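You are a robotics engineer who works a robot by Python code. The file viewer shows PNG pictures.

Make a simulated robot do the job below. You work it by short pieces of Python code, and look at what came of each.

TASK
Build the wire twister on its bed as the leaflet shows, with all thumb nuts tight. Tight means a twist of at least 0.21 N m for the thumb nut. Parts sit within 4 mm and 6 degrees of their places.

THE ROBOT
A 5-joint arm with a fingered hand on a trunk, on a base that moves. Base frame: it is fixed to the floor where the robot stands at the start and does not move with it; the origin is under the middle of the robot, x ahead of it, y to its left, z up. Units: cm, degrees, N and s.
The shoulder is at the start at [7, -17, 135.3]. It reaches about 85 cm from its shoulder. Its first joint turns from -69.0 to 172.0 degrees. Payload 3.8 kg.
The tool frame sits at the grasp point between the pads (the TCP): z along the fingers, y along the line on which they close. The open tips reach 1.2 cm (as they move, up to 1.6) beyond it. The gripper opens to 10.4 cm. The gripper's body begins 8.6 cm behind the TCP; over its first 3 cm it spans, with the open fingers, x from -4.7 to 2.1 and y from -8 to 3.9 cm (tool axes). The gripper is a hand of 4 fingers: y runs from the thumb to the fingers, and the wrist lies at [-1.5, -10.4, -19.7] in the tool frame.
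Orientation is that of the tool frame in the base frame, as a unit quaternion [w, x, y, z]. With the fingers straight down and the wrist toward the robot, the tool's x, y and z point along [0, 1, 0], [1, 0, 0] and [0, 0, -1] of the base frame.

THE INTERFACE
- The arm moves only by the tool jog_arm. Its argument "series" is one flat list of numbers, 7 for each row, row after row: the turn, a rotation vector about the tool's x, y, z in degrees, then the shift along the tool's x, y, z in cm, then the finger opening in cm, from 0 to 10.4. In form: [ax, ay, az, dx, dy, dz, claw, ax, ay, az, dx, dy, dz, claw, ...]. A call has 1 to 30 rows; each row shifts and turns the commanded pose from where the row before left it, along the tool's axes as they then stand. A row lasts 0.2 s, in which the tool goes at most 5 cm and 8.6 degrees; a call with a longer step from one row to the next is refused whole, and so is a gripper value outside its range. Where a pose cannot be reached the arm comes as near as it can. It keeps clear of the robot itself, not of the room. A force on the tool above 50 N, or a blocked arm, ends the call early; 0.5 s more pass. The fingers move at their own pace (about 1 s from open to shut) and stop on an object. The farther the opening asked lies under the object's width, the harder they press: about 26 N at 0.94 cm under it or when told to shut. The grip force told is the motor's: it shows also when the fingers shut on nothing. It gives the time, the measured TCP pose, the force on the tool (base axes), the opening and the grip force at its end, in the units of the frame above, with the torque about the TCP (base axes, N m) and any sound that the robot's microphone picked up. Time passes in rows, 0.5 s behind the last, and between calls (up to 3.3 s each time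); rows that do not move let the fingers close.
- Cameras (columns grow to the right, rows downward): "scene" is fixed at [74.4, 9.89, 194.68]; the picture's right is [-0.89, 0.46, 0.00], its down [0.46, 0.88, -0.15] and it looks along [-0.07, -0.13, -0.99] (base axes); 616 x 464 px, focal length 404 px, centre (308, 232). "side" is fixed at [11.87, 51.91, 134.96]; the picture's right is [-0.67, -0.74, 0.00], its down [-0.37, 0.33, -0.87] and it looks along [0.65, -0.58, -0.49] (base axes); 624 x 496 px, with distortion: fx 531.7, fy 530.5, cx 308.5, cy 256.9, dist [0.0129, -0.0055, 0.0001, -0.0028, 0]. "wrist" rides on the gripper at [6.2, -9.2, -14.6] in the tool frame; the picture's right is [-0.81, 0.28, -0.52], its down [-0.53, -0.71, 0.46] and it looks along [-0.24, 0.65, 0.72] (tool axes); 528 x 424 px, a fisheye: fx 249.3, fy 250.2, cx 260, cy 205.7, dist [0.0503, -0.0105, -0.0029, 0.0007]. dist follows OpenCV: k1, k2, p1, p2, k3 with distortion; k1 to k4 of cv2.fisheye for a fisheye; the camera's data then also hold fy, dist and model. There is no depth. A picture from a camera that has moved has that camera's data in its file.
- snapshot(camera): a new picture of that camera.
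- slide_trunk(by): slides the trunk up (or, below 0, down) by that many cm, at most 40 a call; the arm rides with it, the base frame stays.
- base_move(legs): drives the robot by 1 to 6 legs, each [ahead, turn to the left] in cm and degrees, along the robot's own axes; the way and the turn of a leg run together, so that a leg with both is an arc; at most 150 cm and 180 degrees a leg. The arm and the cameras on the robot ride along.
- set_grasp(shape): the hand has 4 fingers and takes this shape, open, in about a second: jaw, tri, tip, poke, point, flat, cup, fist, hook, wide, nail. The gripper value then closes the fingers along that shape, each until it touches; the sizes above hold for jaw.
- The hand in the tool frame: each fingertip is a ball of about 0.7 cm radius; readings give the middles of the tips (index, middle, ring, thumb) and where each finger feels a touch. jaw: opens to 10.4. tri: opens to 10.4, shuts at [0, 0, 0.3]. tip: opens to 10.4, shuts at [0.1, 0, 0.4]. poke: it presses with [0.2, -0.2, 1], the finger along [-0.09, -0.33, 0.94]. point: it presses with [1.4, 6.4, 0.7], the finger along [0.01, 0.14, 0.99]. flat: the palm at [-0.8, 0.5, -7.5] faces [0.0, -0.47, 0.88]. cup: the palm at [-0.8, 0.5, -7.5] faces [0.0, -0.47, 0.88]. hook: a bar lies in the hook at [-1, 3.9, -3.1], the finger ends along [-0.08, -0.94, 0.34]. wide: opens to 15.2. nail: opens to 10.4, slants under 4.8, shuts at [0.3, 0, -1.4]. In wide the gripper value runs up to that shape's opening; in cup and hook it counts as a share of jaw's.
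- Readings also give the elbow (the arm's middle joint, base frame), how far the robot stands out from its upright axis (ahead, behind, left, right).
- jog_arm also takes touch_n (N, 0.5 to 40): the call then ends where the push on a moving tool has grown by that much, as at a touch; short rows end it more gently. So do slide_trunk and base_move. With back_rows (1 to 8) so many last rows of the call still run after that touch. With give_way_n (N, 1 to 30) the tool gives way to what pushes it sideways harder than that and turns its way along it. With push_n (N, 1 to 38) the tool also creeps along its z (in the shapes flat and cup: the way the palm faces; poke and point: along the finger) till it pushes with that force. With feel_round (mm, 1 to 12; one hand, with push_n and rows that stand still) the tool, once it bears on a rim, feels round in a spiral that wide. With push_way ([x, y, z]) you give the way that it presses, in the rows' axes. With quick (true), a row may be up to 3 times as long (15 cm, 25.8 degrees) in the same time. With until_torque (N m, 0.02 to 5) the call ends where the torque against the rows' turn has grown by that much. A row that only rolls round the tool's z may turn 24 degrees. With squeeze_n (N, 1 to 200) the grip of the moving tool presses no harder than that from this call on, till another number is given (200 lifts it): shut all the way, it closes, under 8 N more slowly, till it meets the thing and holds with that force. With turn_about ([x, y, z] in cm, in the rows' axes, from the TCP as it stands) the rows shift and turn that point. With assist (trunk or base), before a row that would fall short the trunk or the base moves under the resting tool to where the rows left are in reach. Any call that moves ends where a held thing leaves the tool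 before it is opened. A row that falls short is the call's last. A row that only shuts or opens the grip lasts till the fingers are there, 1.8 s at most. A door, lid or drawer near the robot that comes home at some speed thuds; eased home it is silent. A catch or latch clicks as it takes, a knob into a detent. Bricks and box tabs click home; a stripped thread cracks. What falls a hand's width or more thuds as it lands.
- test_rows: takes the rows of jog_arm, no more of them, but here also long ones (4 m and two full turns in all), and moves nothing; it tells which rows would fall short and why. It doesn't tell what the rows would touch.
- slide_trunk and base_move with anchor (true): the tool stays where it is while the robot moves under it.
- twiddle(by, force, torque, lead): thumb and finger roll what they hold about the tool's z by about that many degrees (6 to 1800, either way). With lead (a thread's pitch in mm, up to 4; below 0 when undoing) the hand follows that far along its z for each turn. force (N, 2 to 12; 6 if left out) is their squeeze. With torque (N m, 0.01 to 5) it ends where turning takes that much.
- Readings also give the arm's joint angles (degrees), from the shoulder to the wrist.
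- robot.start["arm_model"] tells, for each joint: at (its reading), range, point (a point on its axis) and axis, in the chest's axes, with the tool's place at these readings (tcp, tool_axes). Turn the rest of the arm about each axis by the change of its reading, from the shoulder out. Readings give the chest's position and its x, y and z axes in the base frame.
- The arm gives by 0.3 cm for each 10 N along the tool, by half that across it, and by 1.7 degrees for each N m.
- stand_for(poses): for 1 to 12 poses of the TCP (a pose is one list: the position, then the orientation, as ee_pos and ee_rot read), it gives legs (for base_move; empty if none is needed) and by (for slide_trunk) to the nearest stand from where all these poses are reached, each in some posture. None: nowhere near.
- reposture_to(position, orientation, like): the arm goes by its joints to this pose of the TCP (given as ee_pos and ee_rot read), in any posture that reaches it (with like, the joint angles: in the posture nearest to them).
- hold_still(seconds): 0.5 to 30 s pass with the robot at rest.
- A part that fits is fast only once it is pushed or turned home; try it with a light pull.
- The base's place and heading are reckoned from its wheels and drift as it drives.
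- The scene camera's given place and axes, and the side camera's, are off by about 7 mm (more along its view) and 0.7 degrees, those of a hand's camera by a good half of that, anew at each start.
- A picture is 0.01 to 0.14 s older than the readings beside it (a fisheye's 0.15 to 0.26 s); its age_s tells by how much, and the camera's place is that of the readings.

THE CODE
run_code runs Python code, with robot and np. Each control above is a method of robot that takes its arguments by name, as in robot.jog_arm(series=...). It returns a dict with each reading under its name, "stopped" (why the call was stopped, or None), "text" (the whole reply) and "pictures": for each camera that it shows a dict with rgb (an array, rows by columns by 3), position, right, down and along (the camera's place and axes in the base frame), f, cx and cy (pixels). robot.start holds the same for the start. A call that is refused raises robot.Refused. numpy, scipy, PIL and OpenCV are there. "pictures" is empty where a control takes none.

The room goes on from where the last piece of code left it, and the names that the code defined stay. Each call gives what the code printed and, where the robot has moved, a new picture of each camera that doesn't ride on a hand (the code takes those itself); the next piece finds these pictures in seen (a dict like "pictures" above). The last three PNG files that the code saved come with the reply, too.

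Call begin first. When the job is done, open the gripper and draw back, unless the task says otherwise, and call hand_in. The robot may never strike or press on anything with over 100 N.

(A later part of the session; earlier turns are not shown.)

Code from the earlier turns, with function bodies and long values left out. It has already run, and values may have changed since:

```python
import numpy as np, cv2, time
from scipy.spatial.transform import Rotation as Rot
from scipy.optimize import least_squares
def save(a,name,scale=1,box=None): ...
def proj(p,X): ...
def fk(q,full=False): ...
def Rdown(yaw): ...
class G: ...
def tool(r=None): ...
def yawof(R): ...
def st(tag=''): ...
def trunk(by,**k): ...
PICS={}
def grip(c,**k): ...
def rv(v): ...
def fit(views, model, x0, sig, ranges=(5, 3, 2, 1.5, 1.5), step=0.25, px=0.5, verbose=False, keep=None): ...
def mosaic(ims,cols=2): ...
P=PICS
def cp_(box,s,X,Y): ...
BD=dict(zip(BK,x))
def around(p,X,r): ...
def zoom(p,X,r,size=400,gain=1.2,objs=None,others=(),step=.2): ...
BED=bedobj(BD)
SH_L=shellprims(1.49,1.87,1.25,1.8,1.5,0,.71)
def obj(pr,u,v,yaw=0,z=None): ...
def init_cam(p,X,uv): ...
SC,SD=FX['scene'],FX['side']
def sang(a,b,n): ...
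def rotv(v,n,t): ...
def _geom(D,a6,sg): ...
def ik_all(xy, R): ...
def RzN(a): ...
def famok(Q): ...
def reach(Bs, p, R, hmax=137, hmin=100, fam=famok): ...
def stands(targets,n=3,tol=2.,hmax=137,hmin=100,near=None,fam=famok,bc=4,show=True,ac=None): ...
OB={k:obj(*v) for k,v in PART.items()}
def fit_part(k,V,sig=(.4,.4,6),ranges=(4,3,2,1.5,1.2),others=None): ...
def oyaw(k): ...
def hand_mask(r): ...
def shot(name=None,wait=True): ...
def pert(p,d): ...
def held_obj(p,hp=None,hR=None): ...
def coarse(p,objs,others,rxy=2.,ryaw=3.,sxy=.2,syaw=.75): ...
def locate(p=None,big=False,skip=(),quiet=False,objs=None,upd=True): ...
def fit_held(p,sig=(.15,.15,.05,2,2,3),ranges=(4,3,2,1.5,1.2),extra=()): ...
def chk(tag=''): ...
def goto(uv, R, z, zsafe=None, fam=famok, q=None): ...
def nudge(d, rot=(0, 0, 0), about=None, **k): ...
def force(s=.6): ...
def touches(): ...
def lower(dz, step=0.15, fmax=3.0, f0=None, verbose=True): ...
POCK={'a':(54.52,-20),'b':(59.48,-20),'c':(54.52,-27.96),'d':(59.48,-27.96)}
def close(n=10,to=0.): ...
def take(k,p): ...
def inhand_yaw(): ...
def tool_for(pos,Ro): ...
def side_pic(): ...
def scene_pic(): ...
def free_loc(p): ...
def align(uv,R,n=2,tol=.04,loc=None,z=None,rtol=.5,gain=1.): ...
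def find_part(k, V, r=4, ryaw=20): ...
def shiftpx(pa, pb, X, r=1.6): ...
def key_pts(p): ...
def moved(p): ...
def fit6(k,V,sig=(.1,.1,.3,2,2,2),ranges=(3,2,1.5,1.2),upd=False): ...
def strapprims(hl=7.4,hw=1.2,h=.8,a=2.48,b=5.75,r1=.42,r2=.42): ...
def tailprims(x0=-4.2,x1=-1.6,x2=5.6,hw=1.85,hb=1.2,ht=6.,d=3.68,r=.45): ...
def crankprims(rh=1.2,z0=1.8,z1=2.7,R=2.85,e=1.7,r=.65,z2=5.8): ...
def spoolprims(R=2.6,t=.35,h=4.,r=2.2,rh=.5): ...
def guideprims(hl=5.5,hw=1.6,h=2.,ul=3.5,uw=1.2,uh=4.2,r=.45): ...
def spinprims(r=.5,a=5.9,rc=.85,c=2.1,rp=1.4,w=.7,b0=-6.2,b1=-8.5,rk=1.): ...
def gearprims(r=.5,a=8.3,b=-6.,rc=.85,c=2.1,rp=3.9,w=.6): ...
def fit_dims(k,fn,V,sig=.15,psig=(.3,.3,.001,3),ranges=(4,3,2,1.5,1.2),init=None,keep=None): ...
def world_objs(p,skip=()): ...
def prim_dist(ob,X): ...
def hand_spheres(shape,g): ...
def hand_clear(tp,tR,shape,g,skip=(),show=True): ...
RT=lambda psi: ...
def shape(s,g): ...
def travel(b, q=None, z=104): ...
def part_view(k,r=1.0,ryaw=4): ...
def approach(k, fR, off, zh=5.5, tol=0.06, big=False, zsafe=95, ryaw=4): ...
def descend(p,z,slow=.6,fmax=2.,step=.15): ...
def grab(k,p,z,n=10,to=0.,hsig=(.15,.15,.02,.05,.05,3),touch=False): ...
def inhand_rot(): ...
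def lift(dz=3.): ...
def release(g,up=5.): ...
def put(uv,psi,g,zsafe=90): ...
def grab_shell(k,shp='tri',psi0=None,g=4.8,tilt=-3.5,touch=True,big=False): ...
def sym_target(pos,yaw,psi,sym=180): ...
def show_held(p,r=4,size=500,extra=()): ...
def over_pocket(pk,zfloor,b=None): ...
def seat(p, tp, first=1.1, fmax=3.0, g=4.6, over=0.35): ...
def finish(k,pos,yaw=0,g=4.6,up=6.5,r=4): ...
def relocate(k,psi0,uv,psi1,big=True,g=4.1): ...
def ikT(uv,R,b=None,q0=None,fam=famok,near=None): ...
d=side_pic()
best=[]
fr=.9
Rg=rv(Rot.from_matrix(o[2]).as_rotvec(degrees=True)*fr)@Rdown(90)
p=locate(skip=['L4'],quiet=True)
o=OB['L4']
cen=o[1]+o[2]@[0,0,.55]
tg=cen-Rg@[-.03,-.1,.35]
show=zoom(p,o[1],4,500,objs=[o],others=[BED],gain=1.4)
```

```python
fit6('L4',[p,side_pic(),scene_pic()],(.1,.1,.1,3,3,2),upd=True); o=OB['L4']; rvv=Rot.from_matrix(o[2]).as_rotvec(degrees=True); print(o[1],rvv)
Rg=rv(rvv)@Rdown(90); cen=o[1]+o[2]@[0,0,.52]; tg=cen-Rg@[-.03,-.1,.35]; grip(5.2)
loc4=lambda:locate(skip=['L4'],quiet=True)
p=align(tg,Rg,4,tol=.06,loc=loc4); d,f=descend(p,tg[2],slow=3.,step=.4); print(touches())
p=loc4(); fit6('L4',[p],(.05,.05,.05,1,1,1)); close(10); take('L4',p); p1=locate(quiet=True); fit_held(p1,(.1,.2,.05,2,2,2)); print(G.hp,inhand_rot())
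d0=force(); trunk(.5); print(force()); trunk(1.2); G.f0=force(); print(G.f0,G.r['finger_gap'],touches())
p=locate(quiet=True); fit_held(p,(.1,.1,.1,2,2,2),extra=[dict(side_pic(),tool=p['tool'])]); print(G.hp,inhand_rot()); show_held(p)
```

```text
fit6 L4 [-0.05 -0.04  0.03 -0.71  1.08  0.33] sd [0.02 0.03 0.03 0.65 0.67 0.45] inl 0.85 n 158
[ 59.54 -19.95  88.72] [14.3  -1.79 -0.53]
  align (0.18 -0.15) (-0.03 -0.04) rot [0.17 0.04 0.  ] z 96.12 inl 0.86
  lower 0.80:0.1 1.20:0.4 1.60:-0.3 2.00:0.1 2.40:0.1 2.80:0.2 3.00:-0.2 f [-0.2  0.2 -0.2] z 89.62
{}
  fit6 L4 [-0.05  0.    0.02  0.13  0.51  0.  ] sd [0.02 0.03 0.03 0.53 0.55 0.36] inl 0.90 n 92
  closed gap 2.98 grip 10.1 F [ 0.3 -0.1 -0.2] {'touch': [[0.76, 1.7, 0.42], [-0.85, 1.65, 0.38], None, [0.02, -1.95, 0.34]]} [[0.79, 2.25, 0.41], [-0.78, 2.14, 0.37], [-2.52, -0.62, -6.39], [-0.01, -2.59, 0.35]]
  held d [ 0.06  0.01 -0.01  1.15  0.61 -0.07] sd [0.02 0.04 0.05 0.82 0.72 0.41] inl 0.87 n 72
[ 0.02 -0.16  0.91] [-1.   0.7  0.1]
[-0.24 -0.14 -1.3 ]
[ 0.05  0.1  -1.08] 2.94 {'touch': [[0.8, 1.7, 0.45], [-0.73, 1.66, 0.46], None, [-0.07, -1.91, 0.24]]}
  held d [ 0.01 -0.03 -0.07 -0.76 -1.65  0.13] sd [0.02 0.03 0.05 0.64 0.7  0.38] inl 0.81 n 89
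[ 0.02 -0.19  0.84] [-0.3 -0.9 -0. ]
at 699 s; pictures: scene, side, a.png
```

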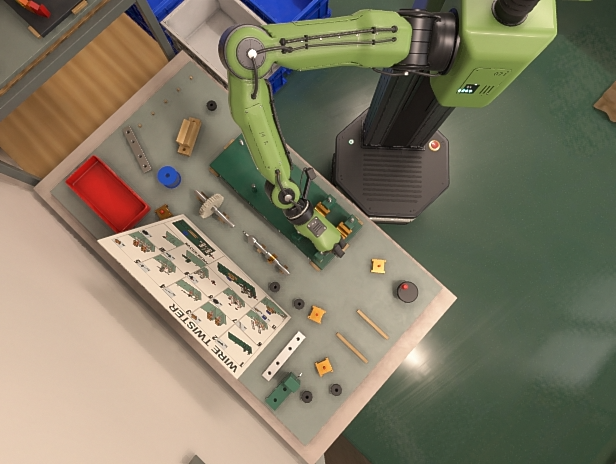

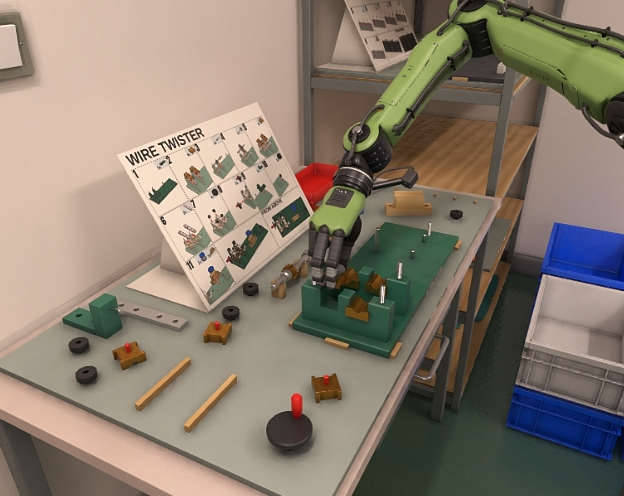

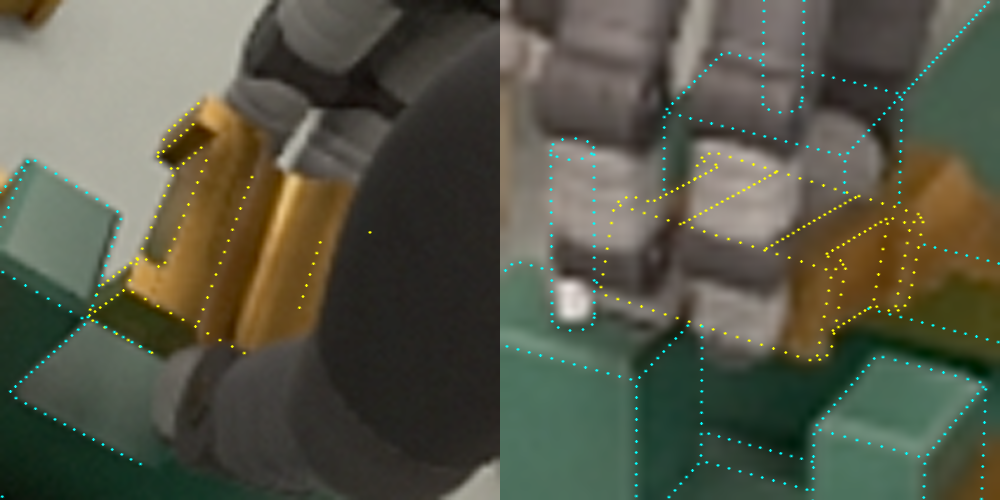

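```python
G.hp=np.array([.02,-.17,.87]); G.hR=np.diag([-1.,1,-1]); trunk(1.)
tp,tR=sym_target((*POCK['b'],BD['zf']),0,90); goto(tp,tR,tp[2]+4.2,zsafe=tp[2]+4.2)
zh=tp[2]+BD['ztop']+.5-BD['zf']; p=align(tp,tR,8,tol=.04,z=zh,gain=.8); print(G.r['finger_gap'],touches())
assert G.r.get('touch')
d,f=lower(1.1,.2,3,f0=G.f0)
if f[2]<3: d2,f=lower(p['tool'][0][2]-d-88.45,.3,3,f0=G.f0); print(touches())
if f[2]<3: finish('L4',(*POCK['b'],BD['zf']))
else: show_held(locate())
```

```text
align (-0.08 0.05) (0.01 0.09) (0.05 -0.09) (-0.02 -0.08) (0.01 0.03) rot [-0.11  0.07  0.2 ] z 90.56 inl 0.85
3.12 {'touch': [[0.76, 1.67, 0.46], [-0.79, 1.67, 0.4], None, [-0.05, -1.9, 0.31]]}
  lower 0.20:-0.0 0.40:-0.4 0.60:-0.3 0.80:-0.1 1.00:0.3 1.10:-0.2 f [-0.1  0.5 -0.2] z 89.61
  lower 0.30:-0.0 0.60:-0.4 0.90:0.2 1.01:1.9 f [-1.9  0.8  1.9] z 88.54
{'touch': [[0.81, 1.7, 0.35], [-0.72, 1.69, 0.46], [-3.02, 0.07, -3.67], [-0.09, -1.85, 0.3]]}
  touch after opening [None, None, [-3.18, -0.27, -3.55], None]
  fit6 L4 [ 0.05  0.02 -0.04 -0.86  0.03  0.26] sd [0.04 0.04 0.08 0.88 1.17 0.46] inl 0.91 n 86
at 725 s; pictures: scene, side, a.png
```

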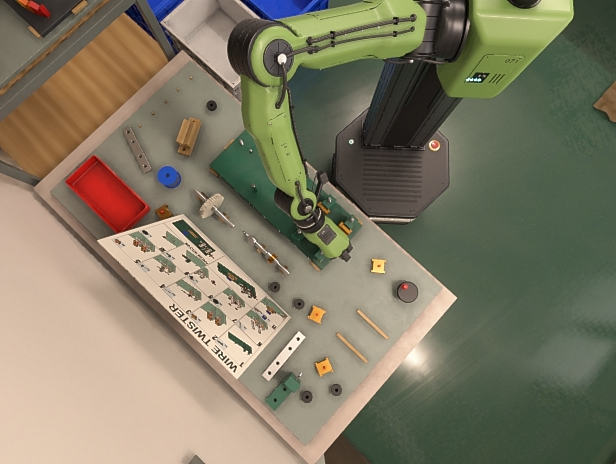

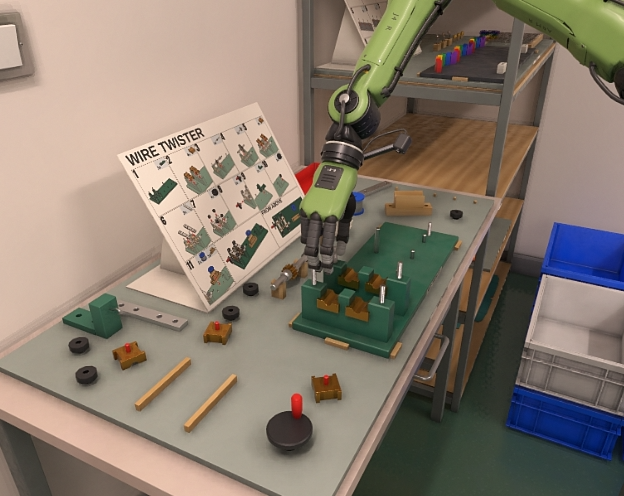

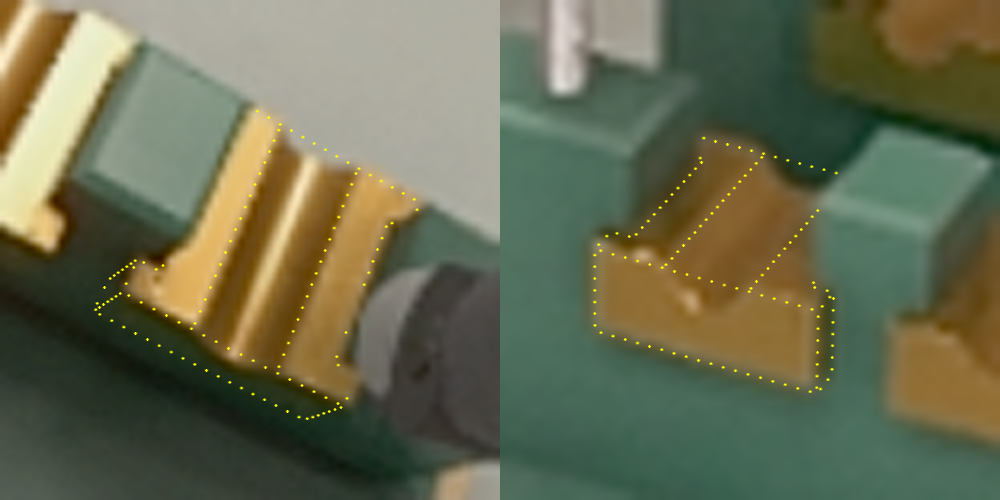

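```python
B=stands([((72.3,-29.04,84.6),Rdown(0)),((54.52,-23.98,87.8),Rdown(0))],3,hmax=134)
B2=stands([((73.25,-50.8,89),Rdown(90)),((59.48,-23.98,90.5),Rdown(90))],3,hmax=136)
```

```text
stand [11. 21.  0.] margin 11.1 clear 7.5 of 71 [([-53, 135, 65, 25, 135], 105), ([-53, 107, 102, -12, 107], 127)]
stand [20. 33.  0.] margin 12.0 clear 4.2 of 71 [([-53, 119, 54, 36, 119], 108), ([-53, 88, 80, 10, 88], 132)]
stand [ 8.  9. 10.] margin 7.3 clear 9.6 of 71 [([-59, 131, 80, 2, 139], 116), ([-55, 106, 116, -32, 114], 128)]
stand [  5. -33.  40.] margin 12.0 clear 18.3 of 154 [([-54, 109, 56, 63, 68], 118), ([-37, 131, 111, 17, 94], 114)]
stand [ -1. -48.  60.] margin 12.0 clear 16.2 of 154 [([-54, 99, 45, 62, 75], 120), ([-45, 123, 93, 18, 100], 119)]
stand [ 14. -15.  20.] margin 11.4 clear 9.6 of 154 [([-54, 118, 52, 77, 59], 113), ([-43, 128, 120, 16, 73], 119)]
at 725 s; pictures: none, as the robot has not moved
```

```python
shape('tri',5.); travel([11,21,0],z=106)
goto((70,-29),Rdown(0),97,zsafe=97); p=locate(big=True); st(); PICS['s1']=p
goto((72.3,-29.04),Rdown(0),91,zsafe=91); p=locate(); PICS['s2']=p
save(mosaic([zoom(c,OB['SH1'][1]+[0,-2,0],10,750,objs=[OB['SH1']],step=.3) for c in (PICS['s1'],p)]),'a.png')
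```

```text
drove to [11.4 20.7 -0.6]
  loc d [-0.75 -0.56  0.01  0.15 -0.06 -0.32] sd [0.01 0.01 0.01] inl 0.90 n 1193
 p [ 69.1  -29.35  96.89] yaw -0.4 tilt [-0.1  0.2] base [10.9 20.5 -0.9] h 121.6 q [-53 132  72  18 131] F [0.2 0.8 0.5] M [0.02 0.03 0.03] gap 4.88 grip 0.0 {'mean force': [-0.31, 0.22, 0.35]}
  loc d [-0.06  0.11 -0.02  0.1  -0.06 -0.05] sd [0.01 0.01 0.01] inl 0.89 n 903
at 744 s; pictures: scene, side, a.png
```

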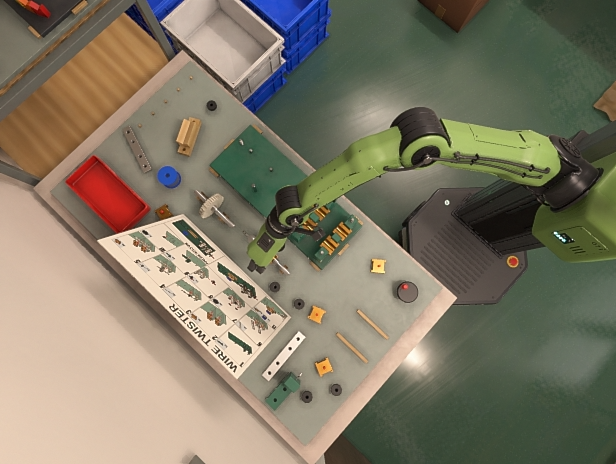

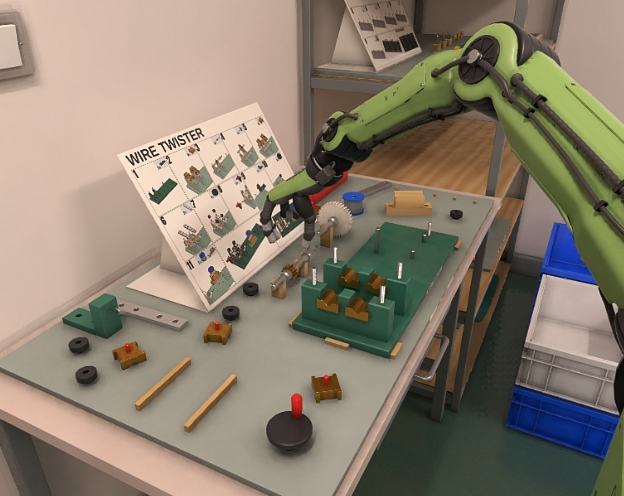

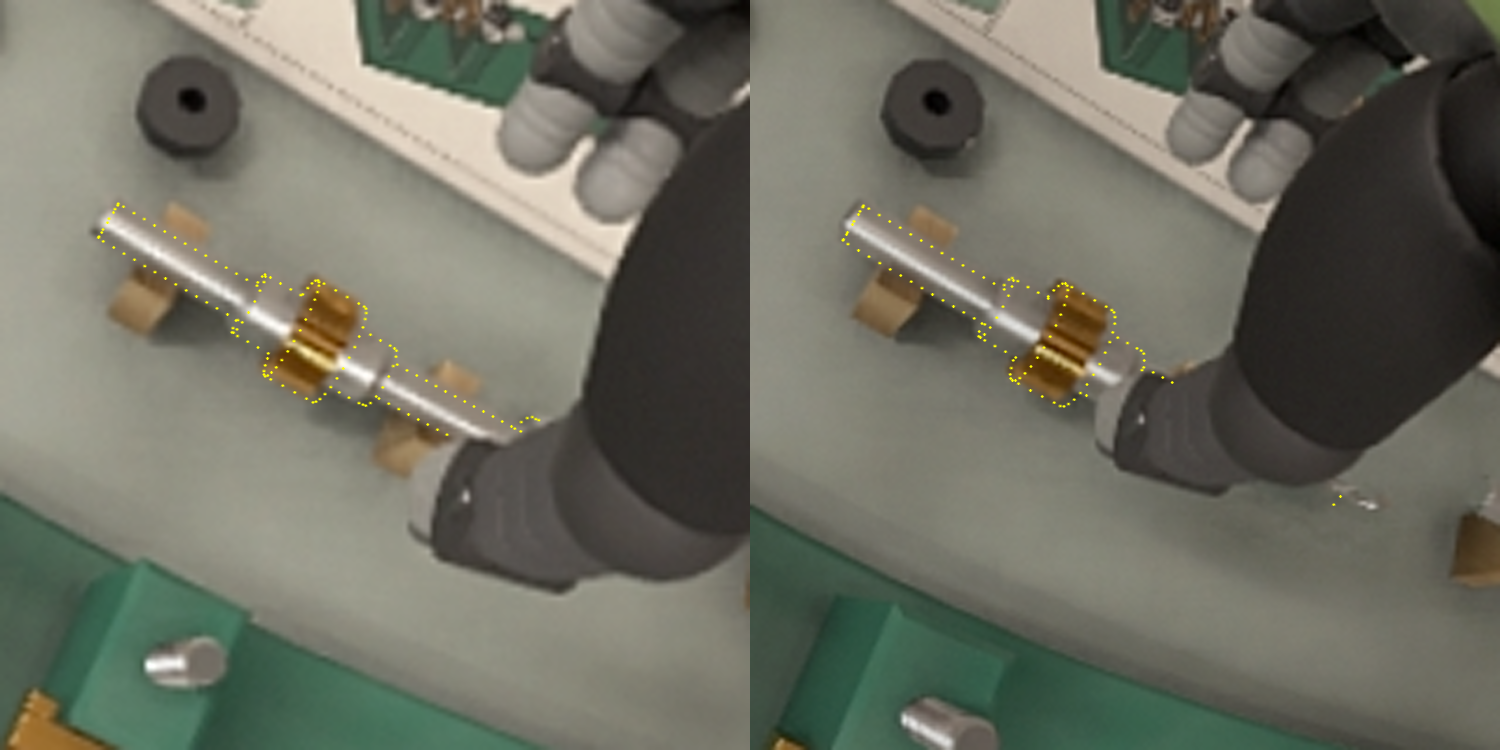

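```python
pr,pos,R=OB['SH1']; V=[PICS['s1'],p,SD,SC,P['B5'],P['B7'],P['B2']]
x,sd,inl,n=fit(V,lambda x:[(c,[(spinprims(c=1.95,rc=.85,a=6.05,b0=-6.27,b1=-8.75,rp=x[3],w=x[4]),pos+x[:3],R)],[]) for c in V],[0,0,0,1.4,.7],[.15,.15,.15,.05,.05],ranges=(2.5,2,1.5,1.2),step=.15,keep=lambda io,K,X:K[:,0]==2); print(x,sd,inl)
OB['SH1']=(pr,pos+x[:3],R); tg=OB['SH1'][1]+[.05,-.03,.08]
trunk(87.5-p['tool'][0][2]); p=align(tg,Rdown(0),4,tol=.05); hand_clear(tg,Rdown(0),'tri',5.,['SH1'])
d,f=descend(p,tg[2]); p=locate(quiet=True); d0=side_pic(); close(20); take('SH1',p); print(G.hp); p1=locate(quiet=True)
trunk(.5); print(force()); trunk(1.); G.f0=force(); print(G.f0,G.r['torque'],G.r['finger_gap'],touches()); p2=locate(quiet=True); d2=side_pic(); t0=G.r['time_s']
save(mosaic([zoom(c,held_obj(c)[1]+[0,1,0],7,520,objs=[held_obj(c)],step=.3) for c in (p,p1,p2)]+[zoom(d0,held_obj(p)[1],7,520,objs=[held_obj(p)],step=.3),zoom(d2,held_obj(p2)[1],7,520,objs=[held_obj(p2)],step=.3)],3),'a.png')
```

```text
[ 0.24  0.1  -0.4   1.39  0.68] [0.02 0.01 0.04 0.01 0.01] 0.875571467934841
  align (0.22 0.06) (-0.05 -0.05) (-0.00 0.05) rot [ 0.14 -0.07  0.06] z 87.52 inl 0.90
  clear [('bed', 2.44), ('N1', 3.12), ('leaf', 4.33)]
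  lower 0.15:0.2 0.30:-0.3 0.45:0.3 0.60:-0.0 f [ 0.   0.1 -0. ] z 84.18
  closed gap 1.73 grip 13.8 F [-1.7  0.2  0.2] {'touch': [[0.84, 1.13, 0.2], [-0.7, 0.91, 0.28], None, [-0.06, -1.23, 0.15]]} [[0.8, 1.48, 0.4], [-0.92, 1.24, 0.27], [-2.55, -0.48, -6.28], [0.0, -1.68, 0.3]]
[ 0.11 -0.06  0.13]
[-0.65 -0.85 -1.58]
[-0.34 -0.12 -2.55] [0.02, -0.01, 0.02] 1.55 {'touch': [[0.83, 1.04, 0.22], [-0.85, 0.96, 0.34], None, [-0.03, -1.22, 0.18]]}
at 762 s; pictures: scene, side, a.png
```

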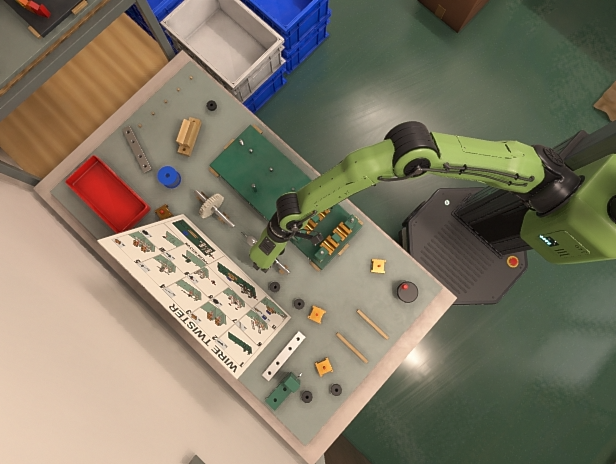

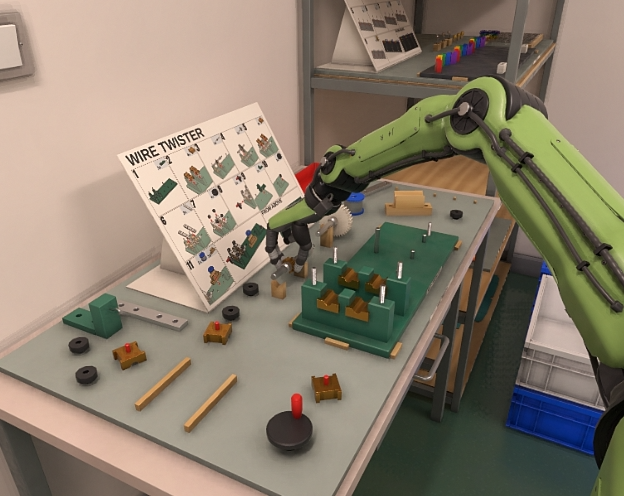

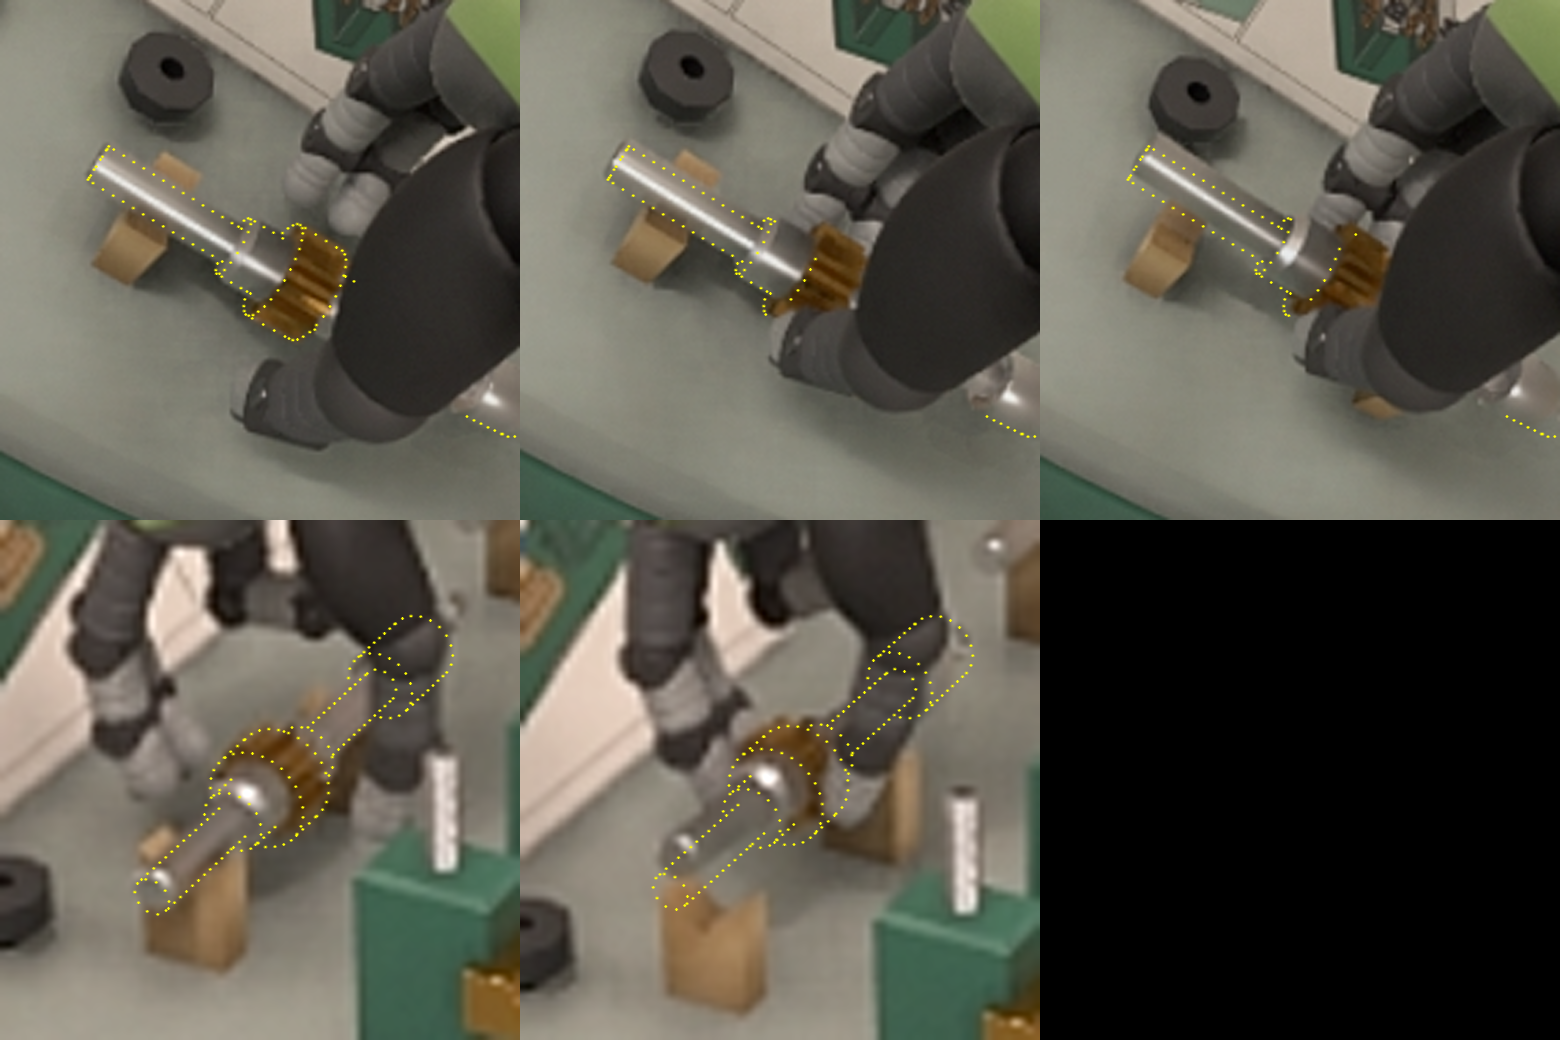

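```python
trunk(3); p3=locate(quiet=True); d3=side_pic(); print(G.r['time_s']-t0,G.r['finger_gap'],touches(),G.r['mean force'])
def with_rot(ry,rz,d=(0,0,0)): return G.hp+np.array(d),rv([0,ry,rz])@G.hR
ims=[]
for c,cw in ((p3,p3),(d3,p3)):
    obs=[held_obj(cw,*with_rot(9,0))]; ims.append(zoom(c,held_obj(cw)[1]+[0,0,0],9,750,objs=obs,step=.3))
save(mosaic(ims),'a.png'); save(mosaic([zoom(c,held_obj(p3)[1]+[0,4.5,.6],3.5,600) for c in (p3,d3)]),'b.png')
```

```text
1.5 1.55 {'touch': [[0.73, 1.05, 0.23], [-0.9, 0.98, 0.24], None, [-0.03, -1.18, 0.21]]} [-0.12, 0.11, -2.18]
at 764 s; pictures: scene, side, a.png, b.png
```

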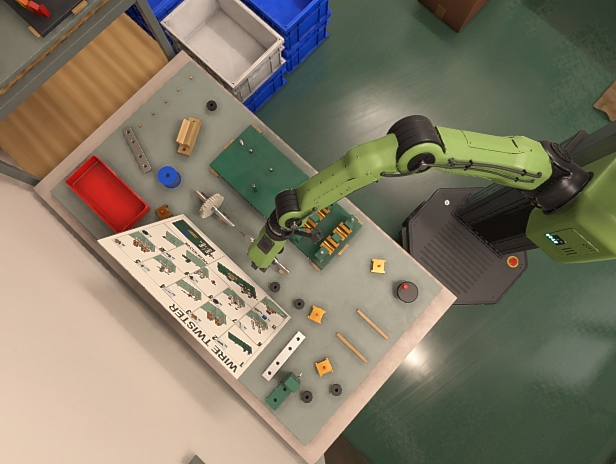

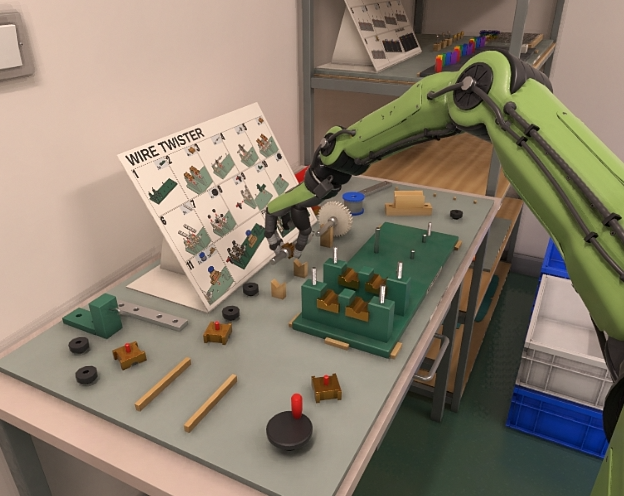

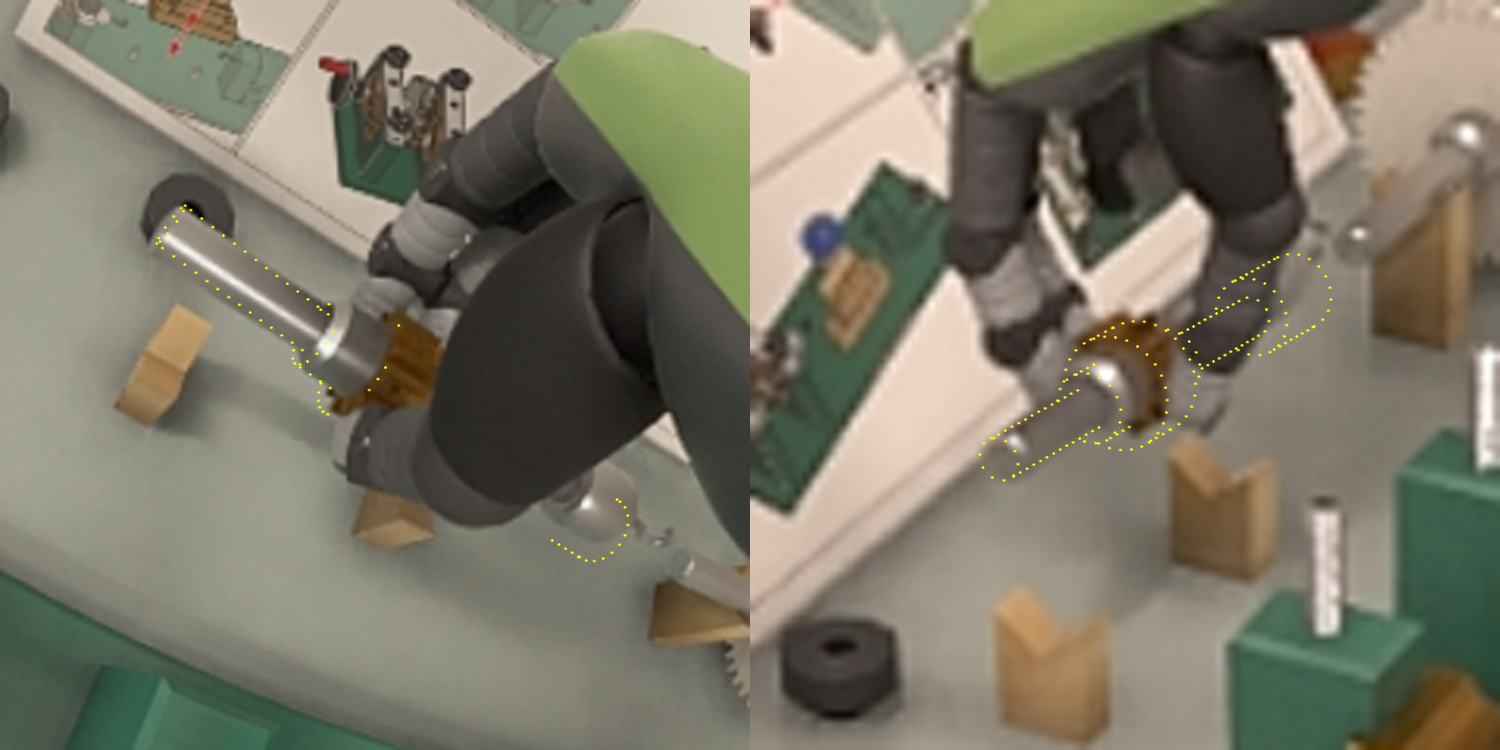

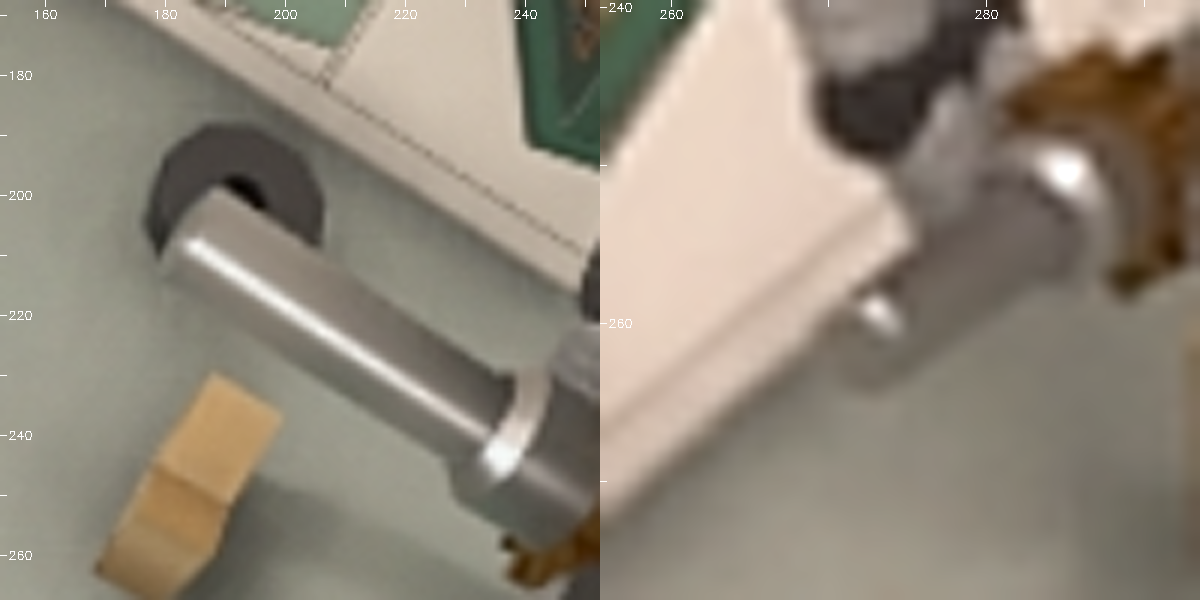

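```python
bx=around(p3,held_obj(p3)[1],9); s=750/(bx[2]-bx[0]); chuck=cp_(bx[:2],s,598,500)
def fit_pts(obs,cw,sig=(.15,.2,.15,5,5,5)):
    hp,hR=G.hp.copy(),G.hR.copy()
    def f(x):
        o=held_obj(cw,hp+x[:3],rv(x[3:])@hR); return np.r_[np.concatenate([(proj(c,o[1]+o[2]@X)[0]-uv)/s_ for c,X,uv,s_ in obs]),x/np.array(sig)]
    r=least_squares(f,np.zeros(6)); G.hp,G.hR=hp+r.x[:3],rv(r.x[3:])@hR; print('  pts',r.x,'res',r.fun[:-6].round(1)); return r.x
fit_pts([(p3,[0,6.05,0],(184.5,205),.6),(p3,[0,1.95,0],(238.5,241),.8),(p3,[0,-7.5,0],chuck,1.),(d3,[0,6.05,0],(272.7,261.2),.5),(d3,[0,1.95,0],(283.2,254.2),.6)],p3,(.15,.25,.15,.01,10,5)); print(G.hp)
def shaft_target(cen,psi):
    # tool pose that lays the held shaft (its y axis) along +v, with the least turn from pointing down
    R0=Rdown(psi); a=R0@G.hR[:,1]; ax=np.cross(a,[0,1.,0]); tR=Rot.from_rotvec(ax/np.linalg.norm(ax)*np.arcsin(np.linalg.norm(ax))).as_matrix()@R0
    return np.array(cen)-tR@G.hp,tR
ZA=BD['zf']+1.5
tp,tR=shaft_target((54.52,-23.98,ZA),0); print(tp,yawof(tR),tR[:,2],ikT(tp,tR)); hand_clear(tp,tR,'tri',3.4)
trunk(96.5-tool()[0][2]); goto(tp,tR,96,zsafe=96); p=align(tp,tR,2,tol=.1,rtol=.7)
trunk(91.2-p['tool'][0][2]); p=align(tp,tR,4,tol=.06); print(G.r['finger_gap'],touches()); d=side_pic(); ho=held_obj(p)
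save(mosaic([zoom(c,ho[1],8.5,750,objs=[ho],step=.3) for c in (p,d)]),'a.png')
```

```text
pts [-0.09 -0.02 -0.39 -0.    6.17 -1.82] res [ 2.2  2.3 -4.2 -2.5 -0.4  0.4 -1.  -0.1  0.3 -1.5]
[ 0.02 -0.08 -0.27]
[ 54.6  -24.03  87.55] -1.918810967631675 [-0.   -0.11 -0.99] [-55.26 113.34 106.97 -23.15 110.41]
  clear [('L1', 0.46), ('L2', 0.54), ('L4', 0.7)]
  align (-0.10 -0.10) (-0.12 -0.04) (0.04 0.03) rot [-0.07  0.34  0.42] z 95.92 inl 0.84
  align (0.04 0.05) rot [-0.11  0.18  0.45] z 91.21 inl 0.84
1.51 {'touch': [[0.75, 1.14, 0.19], [-0.94, 0.86, 0.34], None, [-0.04, -1.2, 0.18]]}
at 776 s; pictures: scene, side, a.png
```

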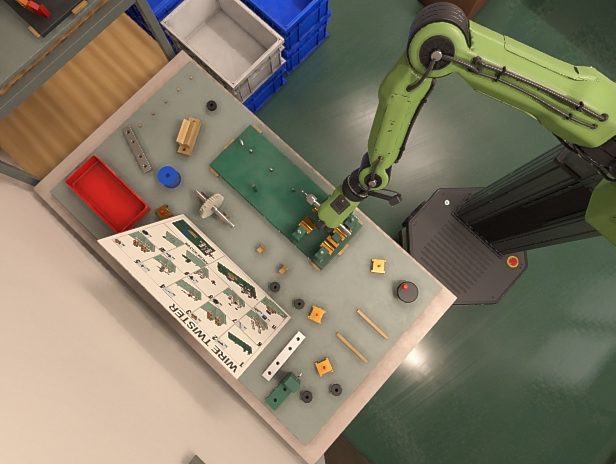

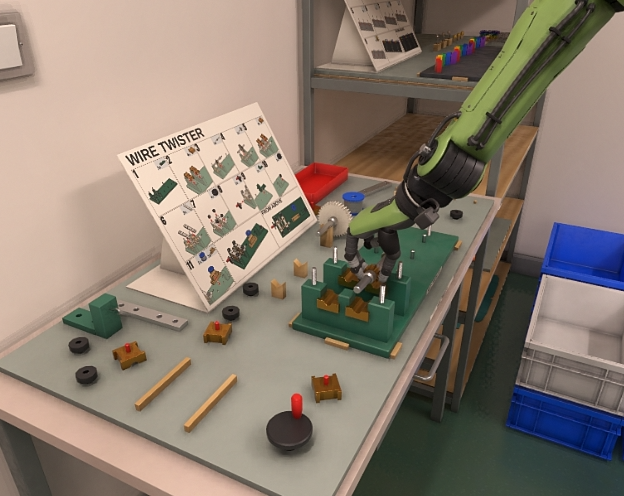

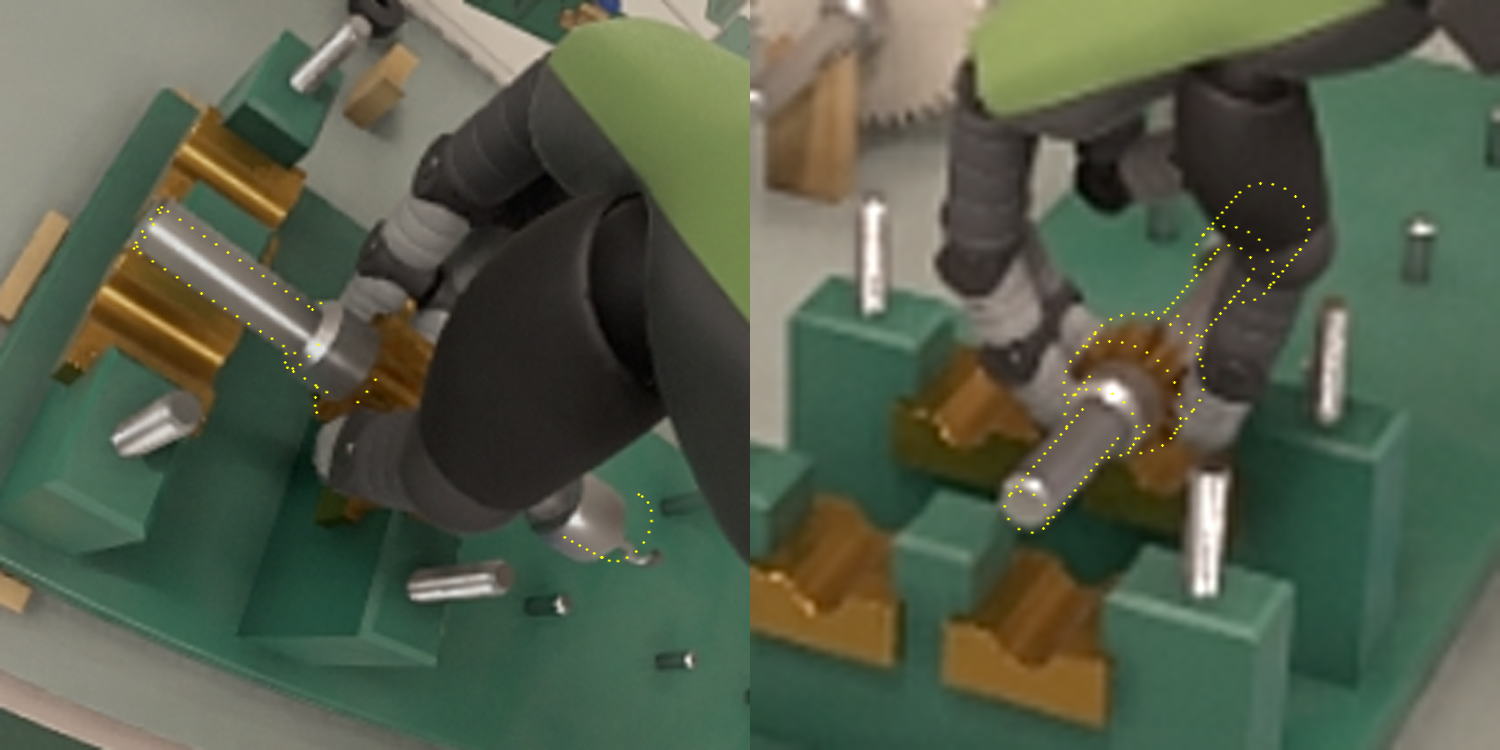

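```python
z0=p['tool'][0][2]; d1,f=lower(z0-tp[2]-1.0,.4,2.,f0=G.f0)
d2,f=lower(1.5,.12,4.,f0=G.f0); print('short',z0-d1-d2-tp[2],G.r['finger_gap'],touches())
p=locate(quiet=True); d=side_pic(); tgt=obj(OB['SH1'][0],54.52,-23.98,0,ZA)
save(mosaic([zoom(c,tgt[1],8.5,750,objs=[tgt],others=[BED],step=.3) for c in (p,d)]),'a.png')
```

```text
lower 0.40:-0.1 0.80:0.1 1.20:0.4 1.60:0.2 2.00:-0.2 2.40:0.2 2.66:-0.4 f [ 0.5  0.3 -0.4] z 88.52
  lower 0.36:-0.2 0.48:0.0 0.60:0.7 0.72:0.7 0.84:0.8 0.96:1.5 1.08:5.1 f [ 0.5 -0.2  5.1] z 87.52
short -0.0799999999999983 1.59 {'touch': [[0.72, 1.07, 0.26], [-0.86, 0.91, 0.29], None, [-0.11, -1.21, 0.25]]}
at 796 s; pictures: scene, side, a.png
```

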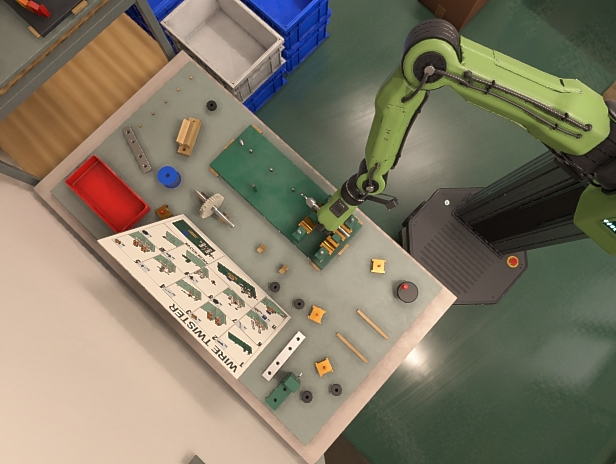

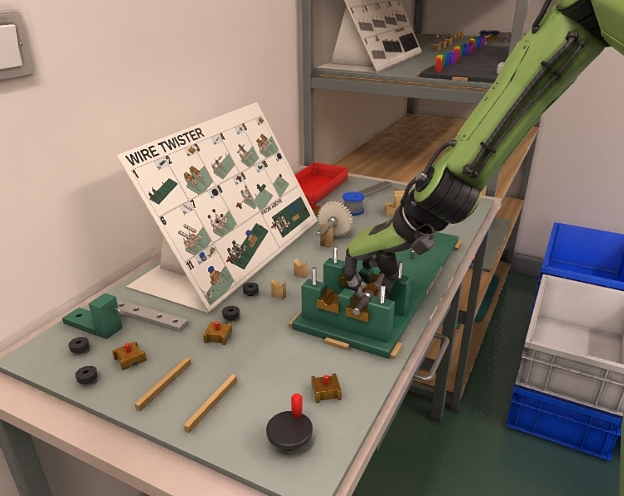

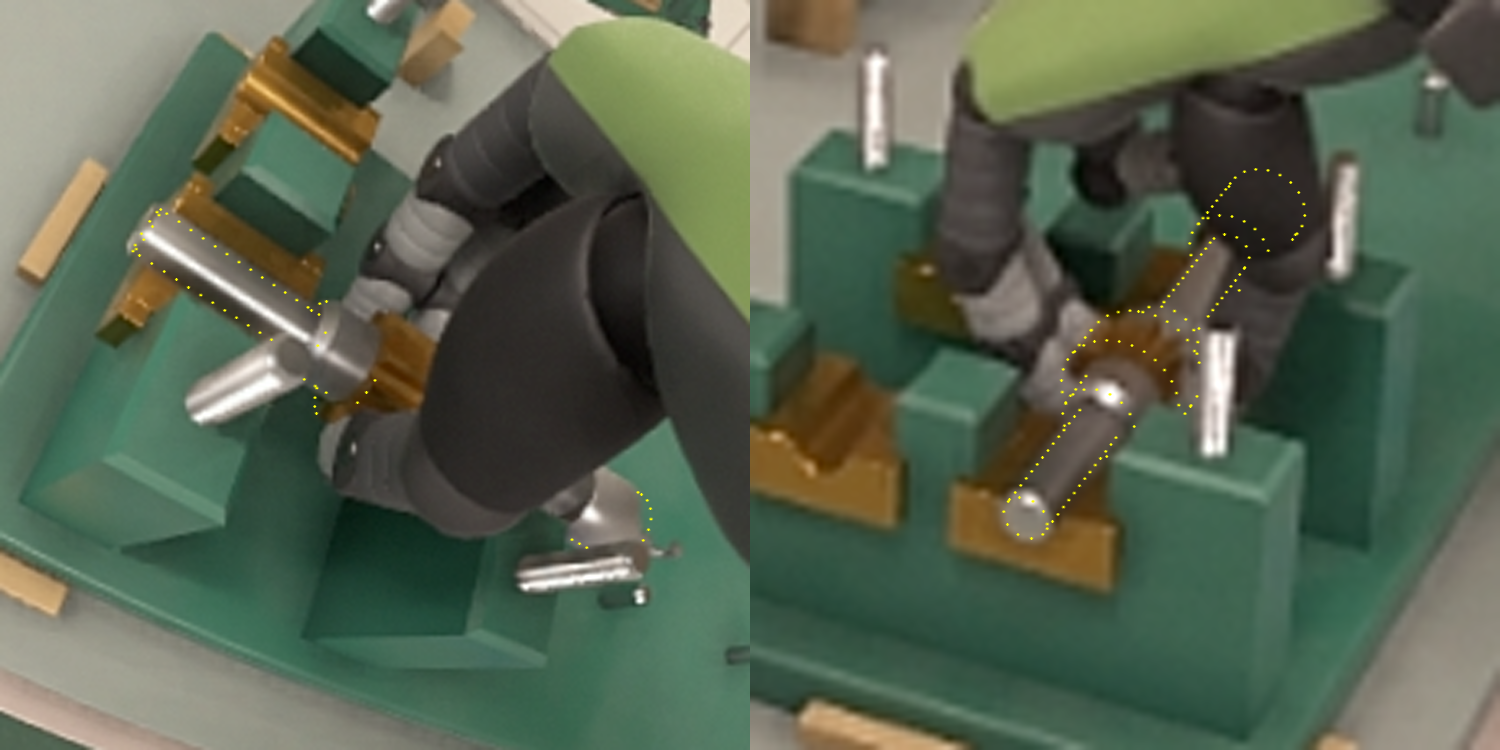

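```python
hand_clear(*tool(),'tri',3.9); release(3.9,9); OB['SH1']=tgt; p=locate(); d=side_pic(); sp=scene_pic()
save(mosaic([zoom(c,tgt[1]+[0,-2,0],9,700,objs=[tgt],others=[BED],step=.4) for c in (p,d)]),'a.png')
```

```text
clear [('L1', 0.5), ('L4', 0.62), ('L2', 0.72)]
  loc d [-0.08 -0.01 -0.11  0.08 -0.04 -0.08] sd [0.01 0.01 0.02] inl 0.85 n 1349
at 802 s; pictures: scene, side, a.png
```

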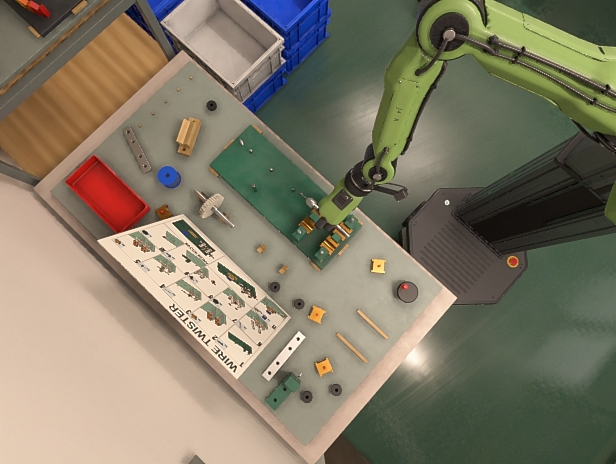

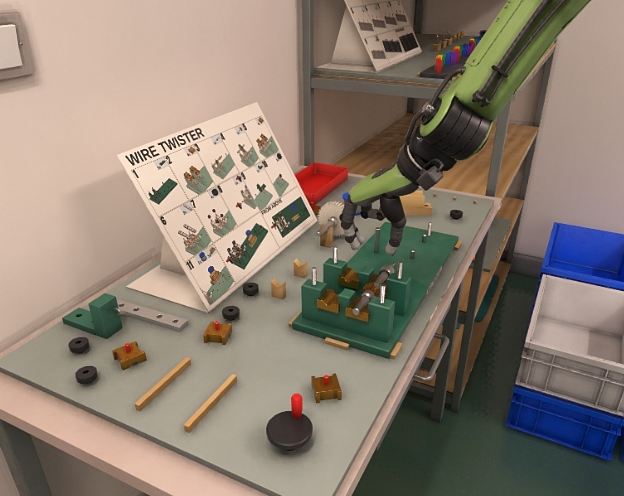

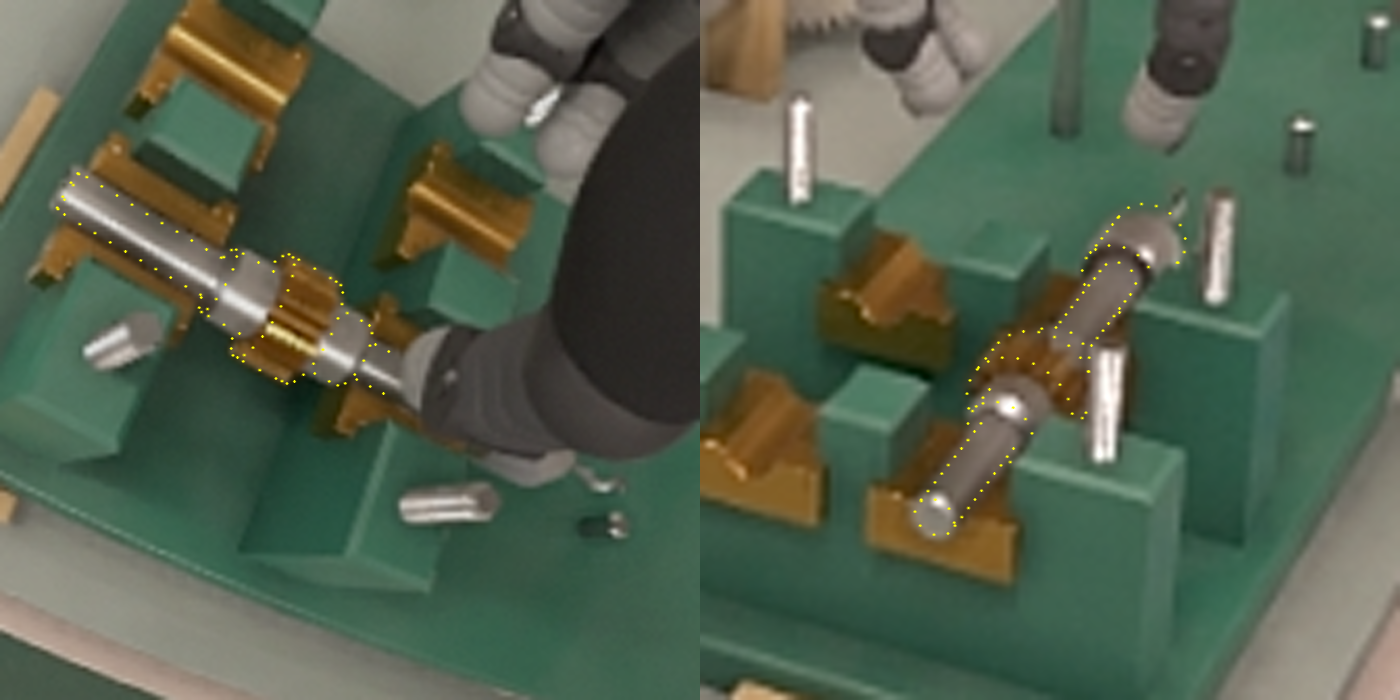

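```python
shape('tri',3.6); travel([5,-33,40],z=104)
goto((68,-52),Rdown(45),99,zsafe=99); PICS['g1']=locate(big=True)
goto((72.5,-53),Rdown(90),97,zsafe=97); PICS['g2']=locate(); st()
V=[PICS['g1'],PICS['g2'],SD,SC,P['o1'],P['B7']]; pr,pos,R=OB['SH2']
x,sd,inl,n=fit(V,lambda x:[(c,[(gearprims(c=1.95,rp=x[3],w=x[4]),pos+x[:3],R)],[]) for c in V],[0,0,0,3.9,.6],[.2,.2,.2,.08,.08],ranges=(3,2.5,2,1.5,1.2),step=.15,keep=lambda io,K,X:K[:,0]==2); print(x,sd,inl)
OB['SH2']=(gearprims(c=1.95,rp=x[3],w=x[4]),pos+x[:3],R); print(OB['SH2'][1])
save(mosaic([zoom(c,OB['SH2'][1]+[0,1,0],9,520,objs=[OB['SH2']],step=.3) for c in (PICS['g1'],PICS['g2'],SD)],3),'a.png')
```

```text
drove to [  2.4 -32.9  38. ]
  loc d [ 1.78  0.93  0.03 -0.14  0.    1.1 ] sd [0.02 0.02 0.02] inl 0.89 n 934
  loc d [-0.05 -0.15  0.07 -0.22  0.03 -0.1 ] sd [0.02 0.02 0.02] inl 0.82 n 879
 p [ 72.38 -53.31  96.96] yaw 89.7 tilt [-0.1  0. ] base [  3.7 -33.4  39. ] h 124.7 q [-54 110  51  68  68] F [ 0.3 -0.   0.1] M [-0.   -0.01 -0.01] gap 3.51 grip 0.1 {'mean force': [-0.39, 0.22, -0.47]}
[ 0.13 -0.13 -0.27  3.87  0.68] [0.02 0.01 0.02 0.01 0.01] 0.8159975271241834
[ 73.38 -50.93  86.03]
at 820 s; pictures: scene, side, a.png
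```

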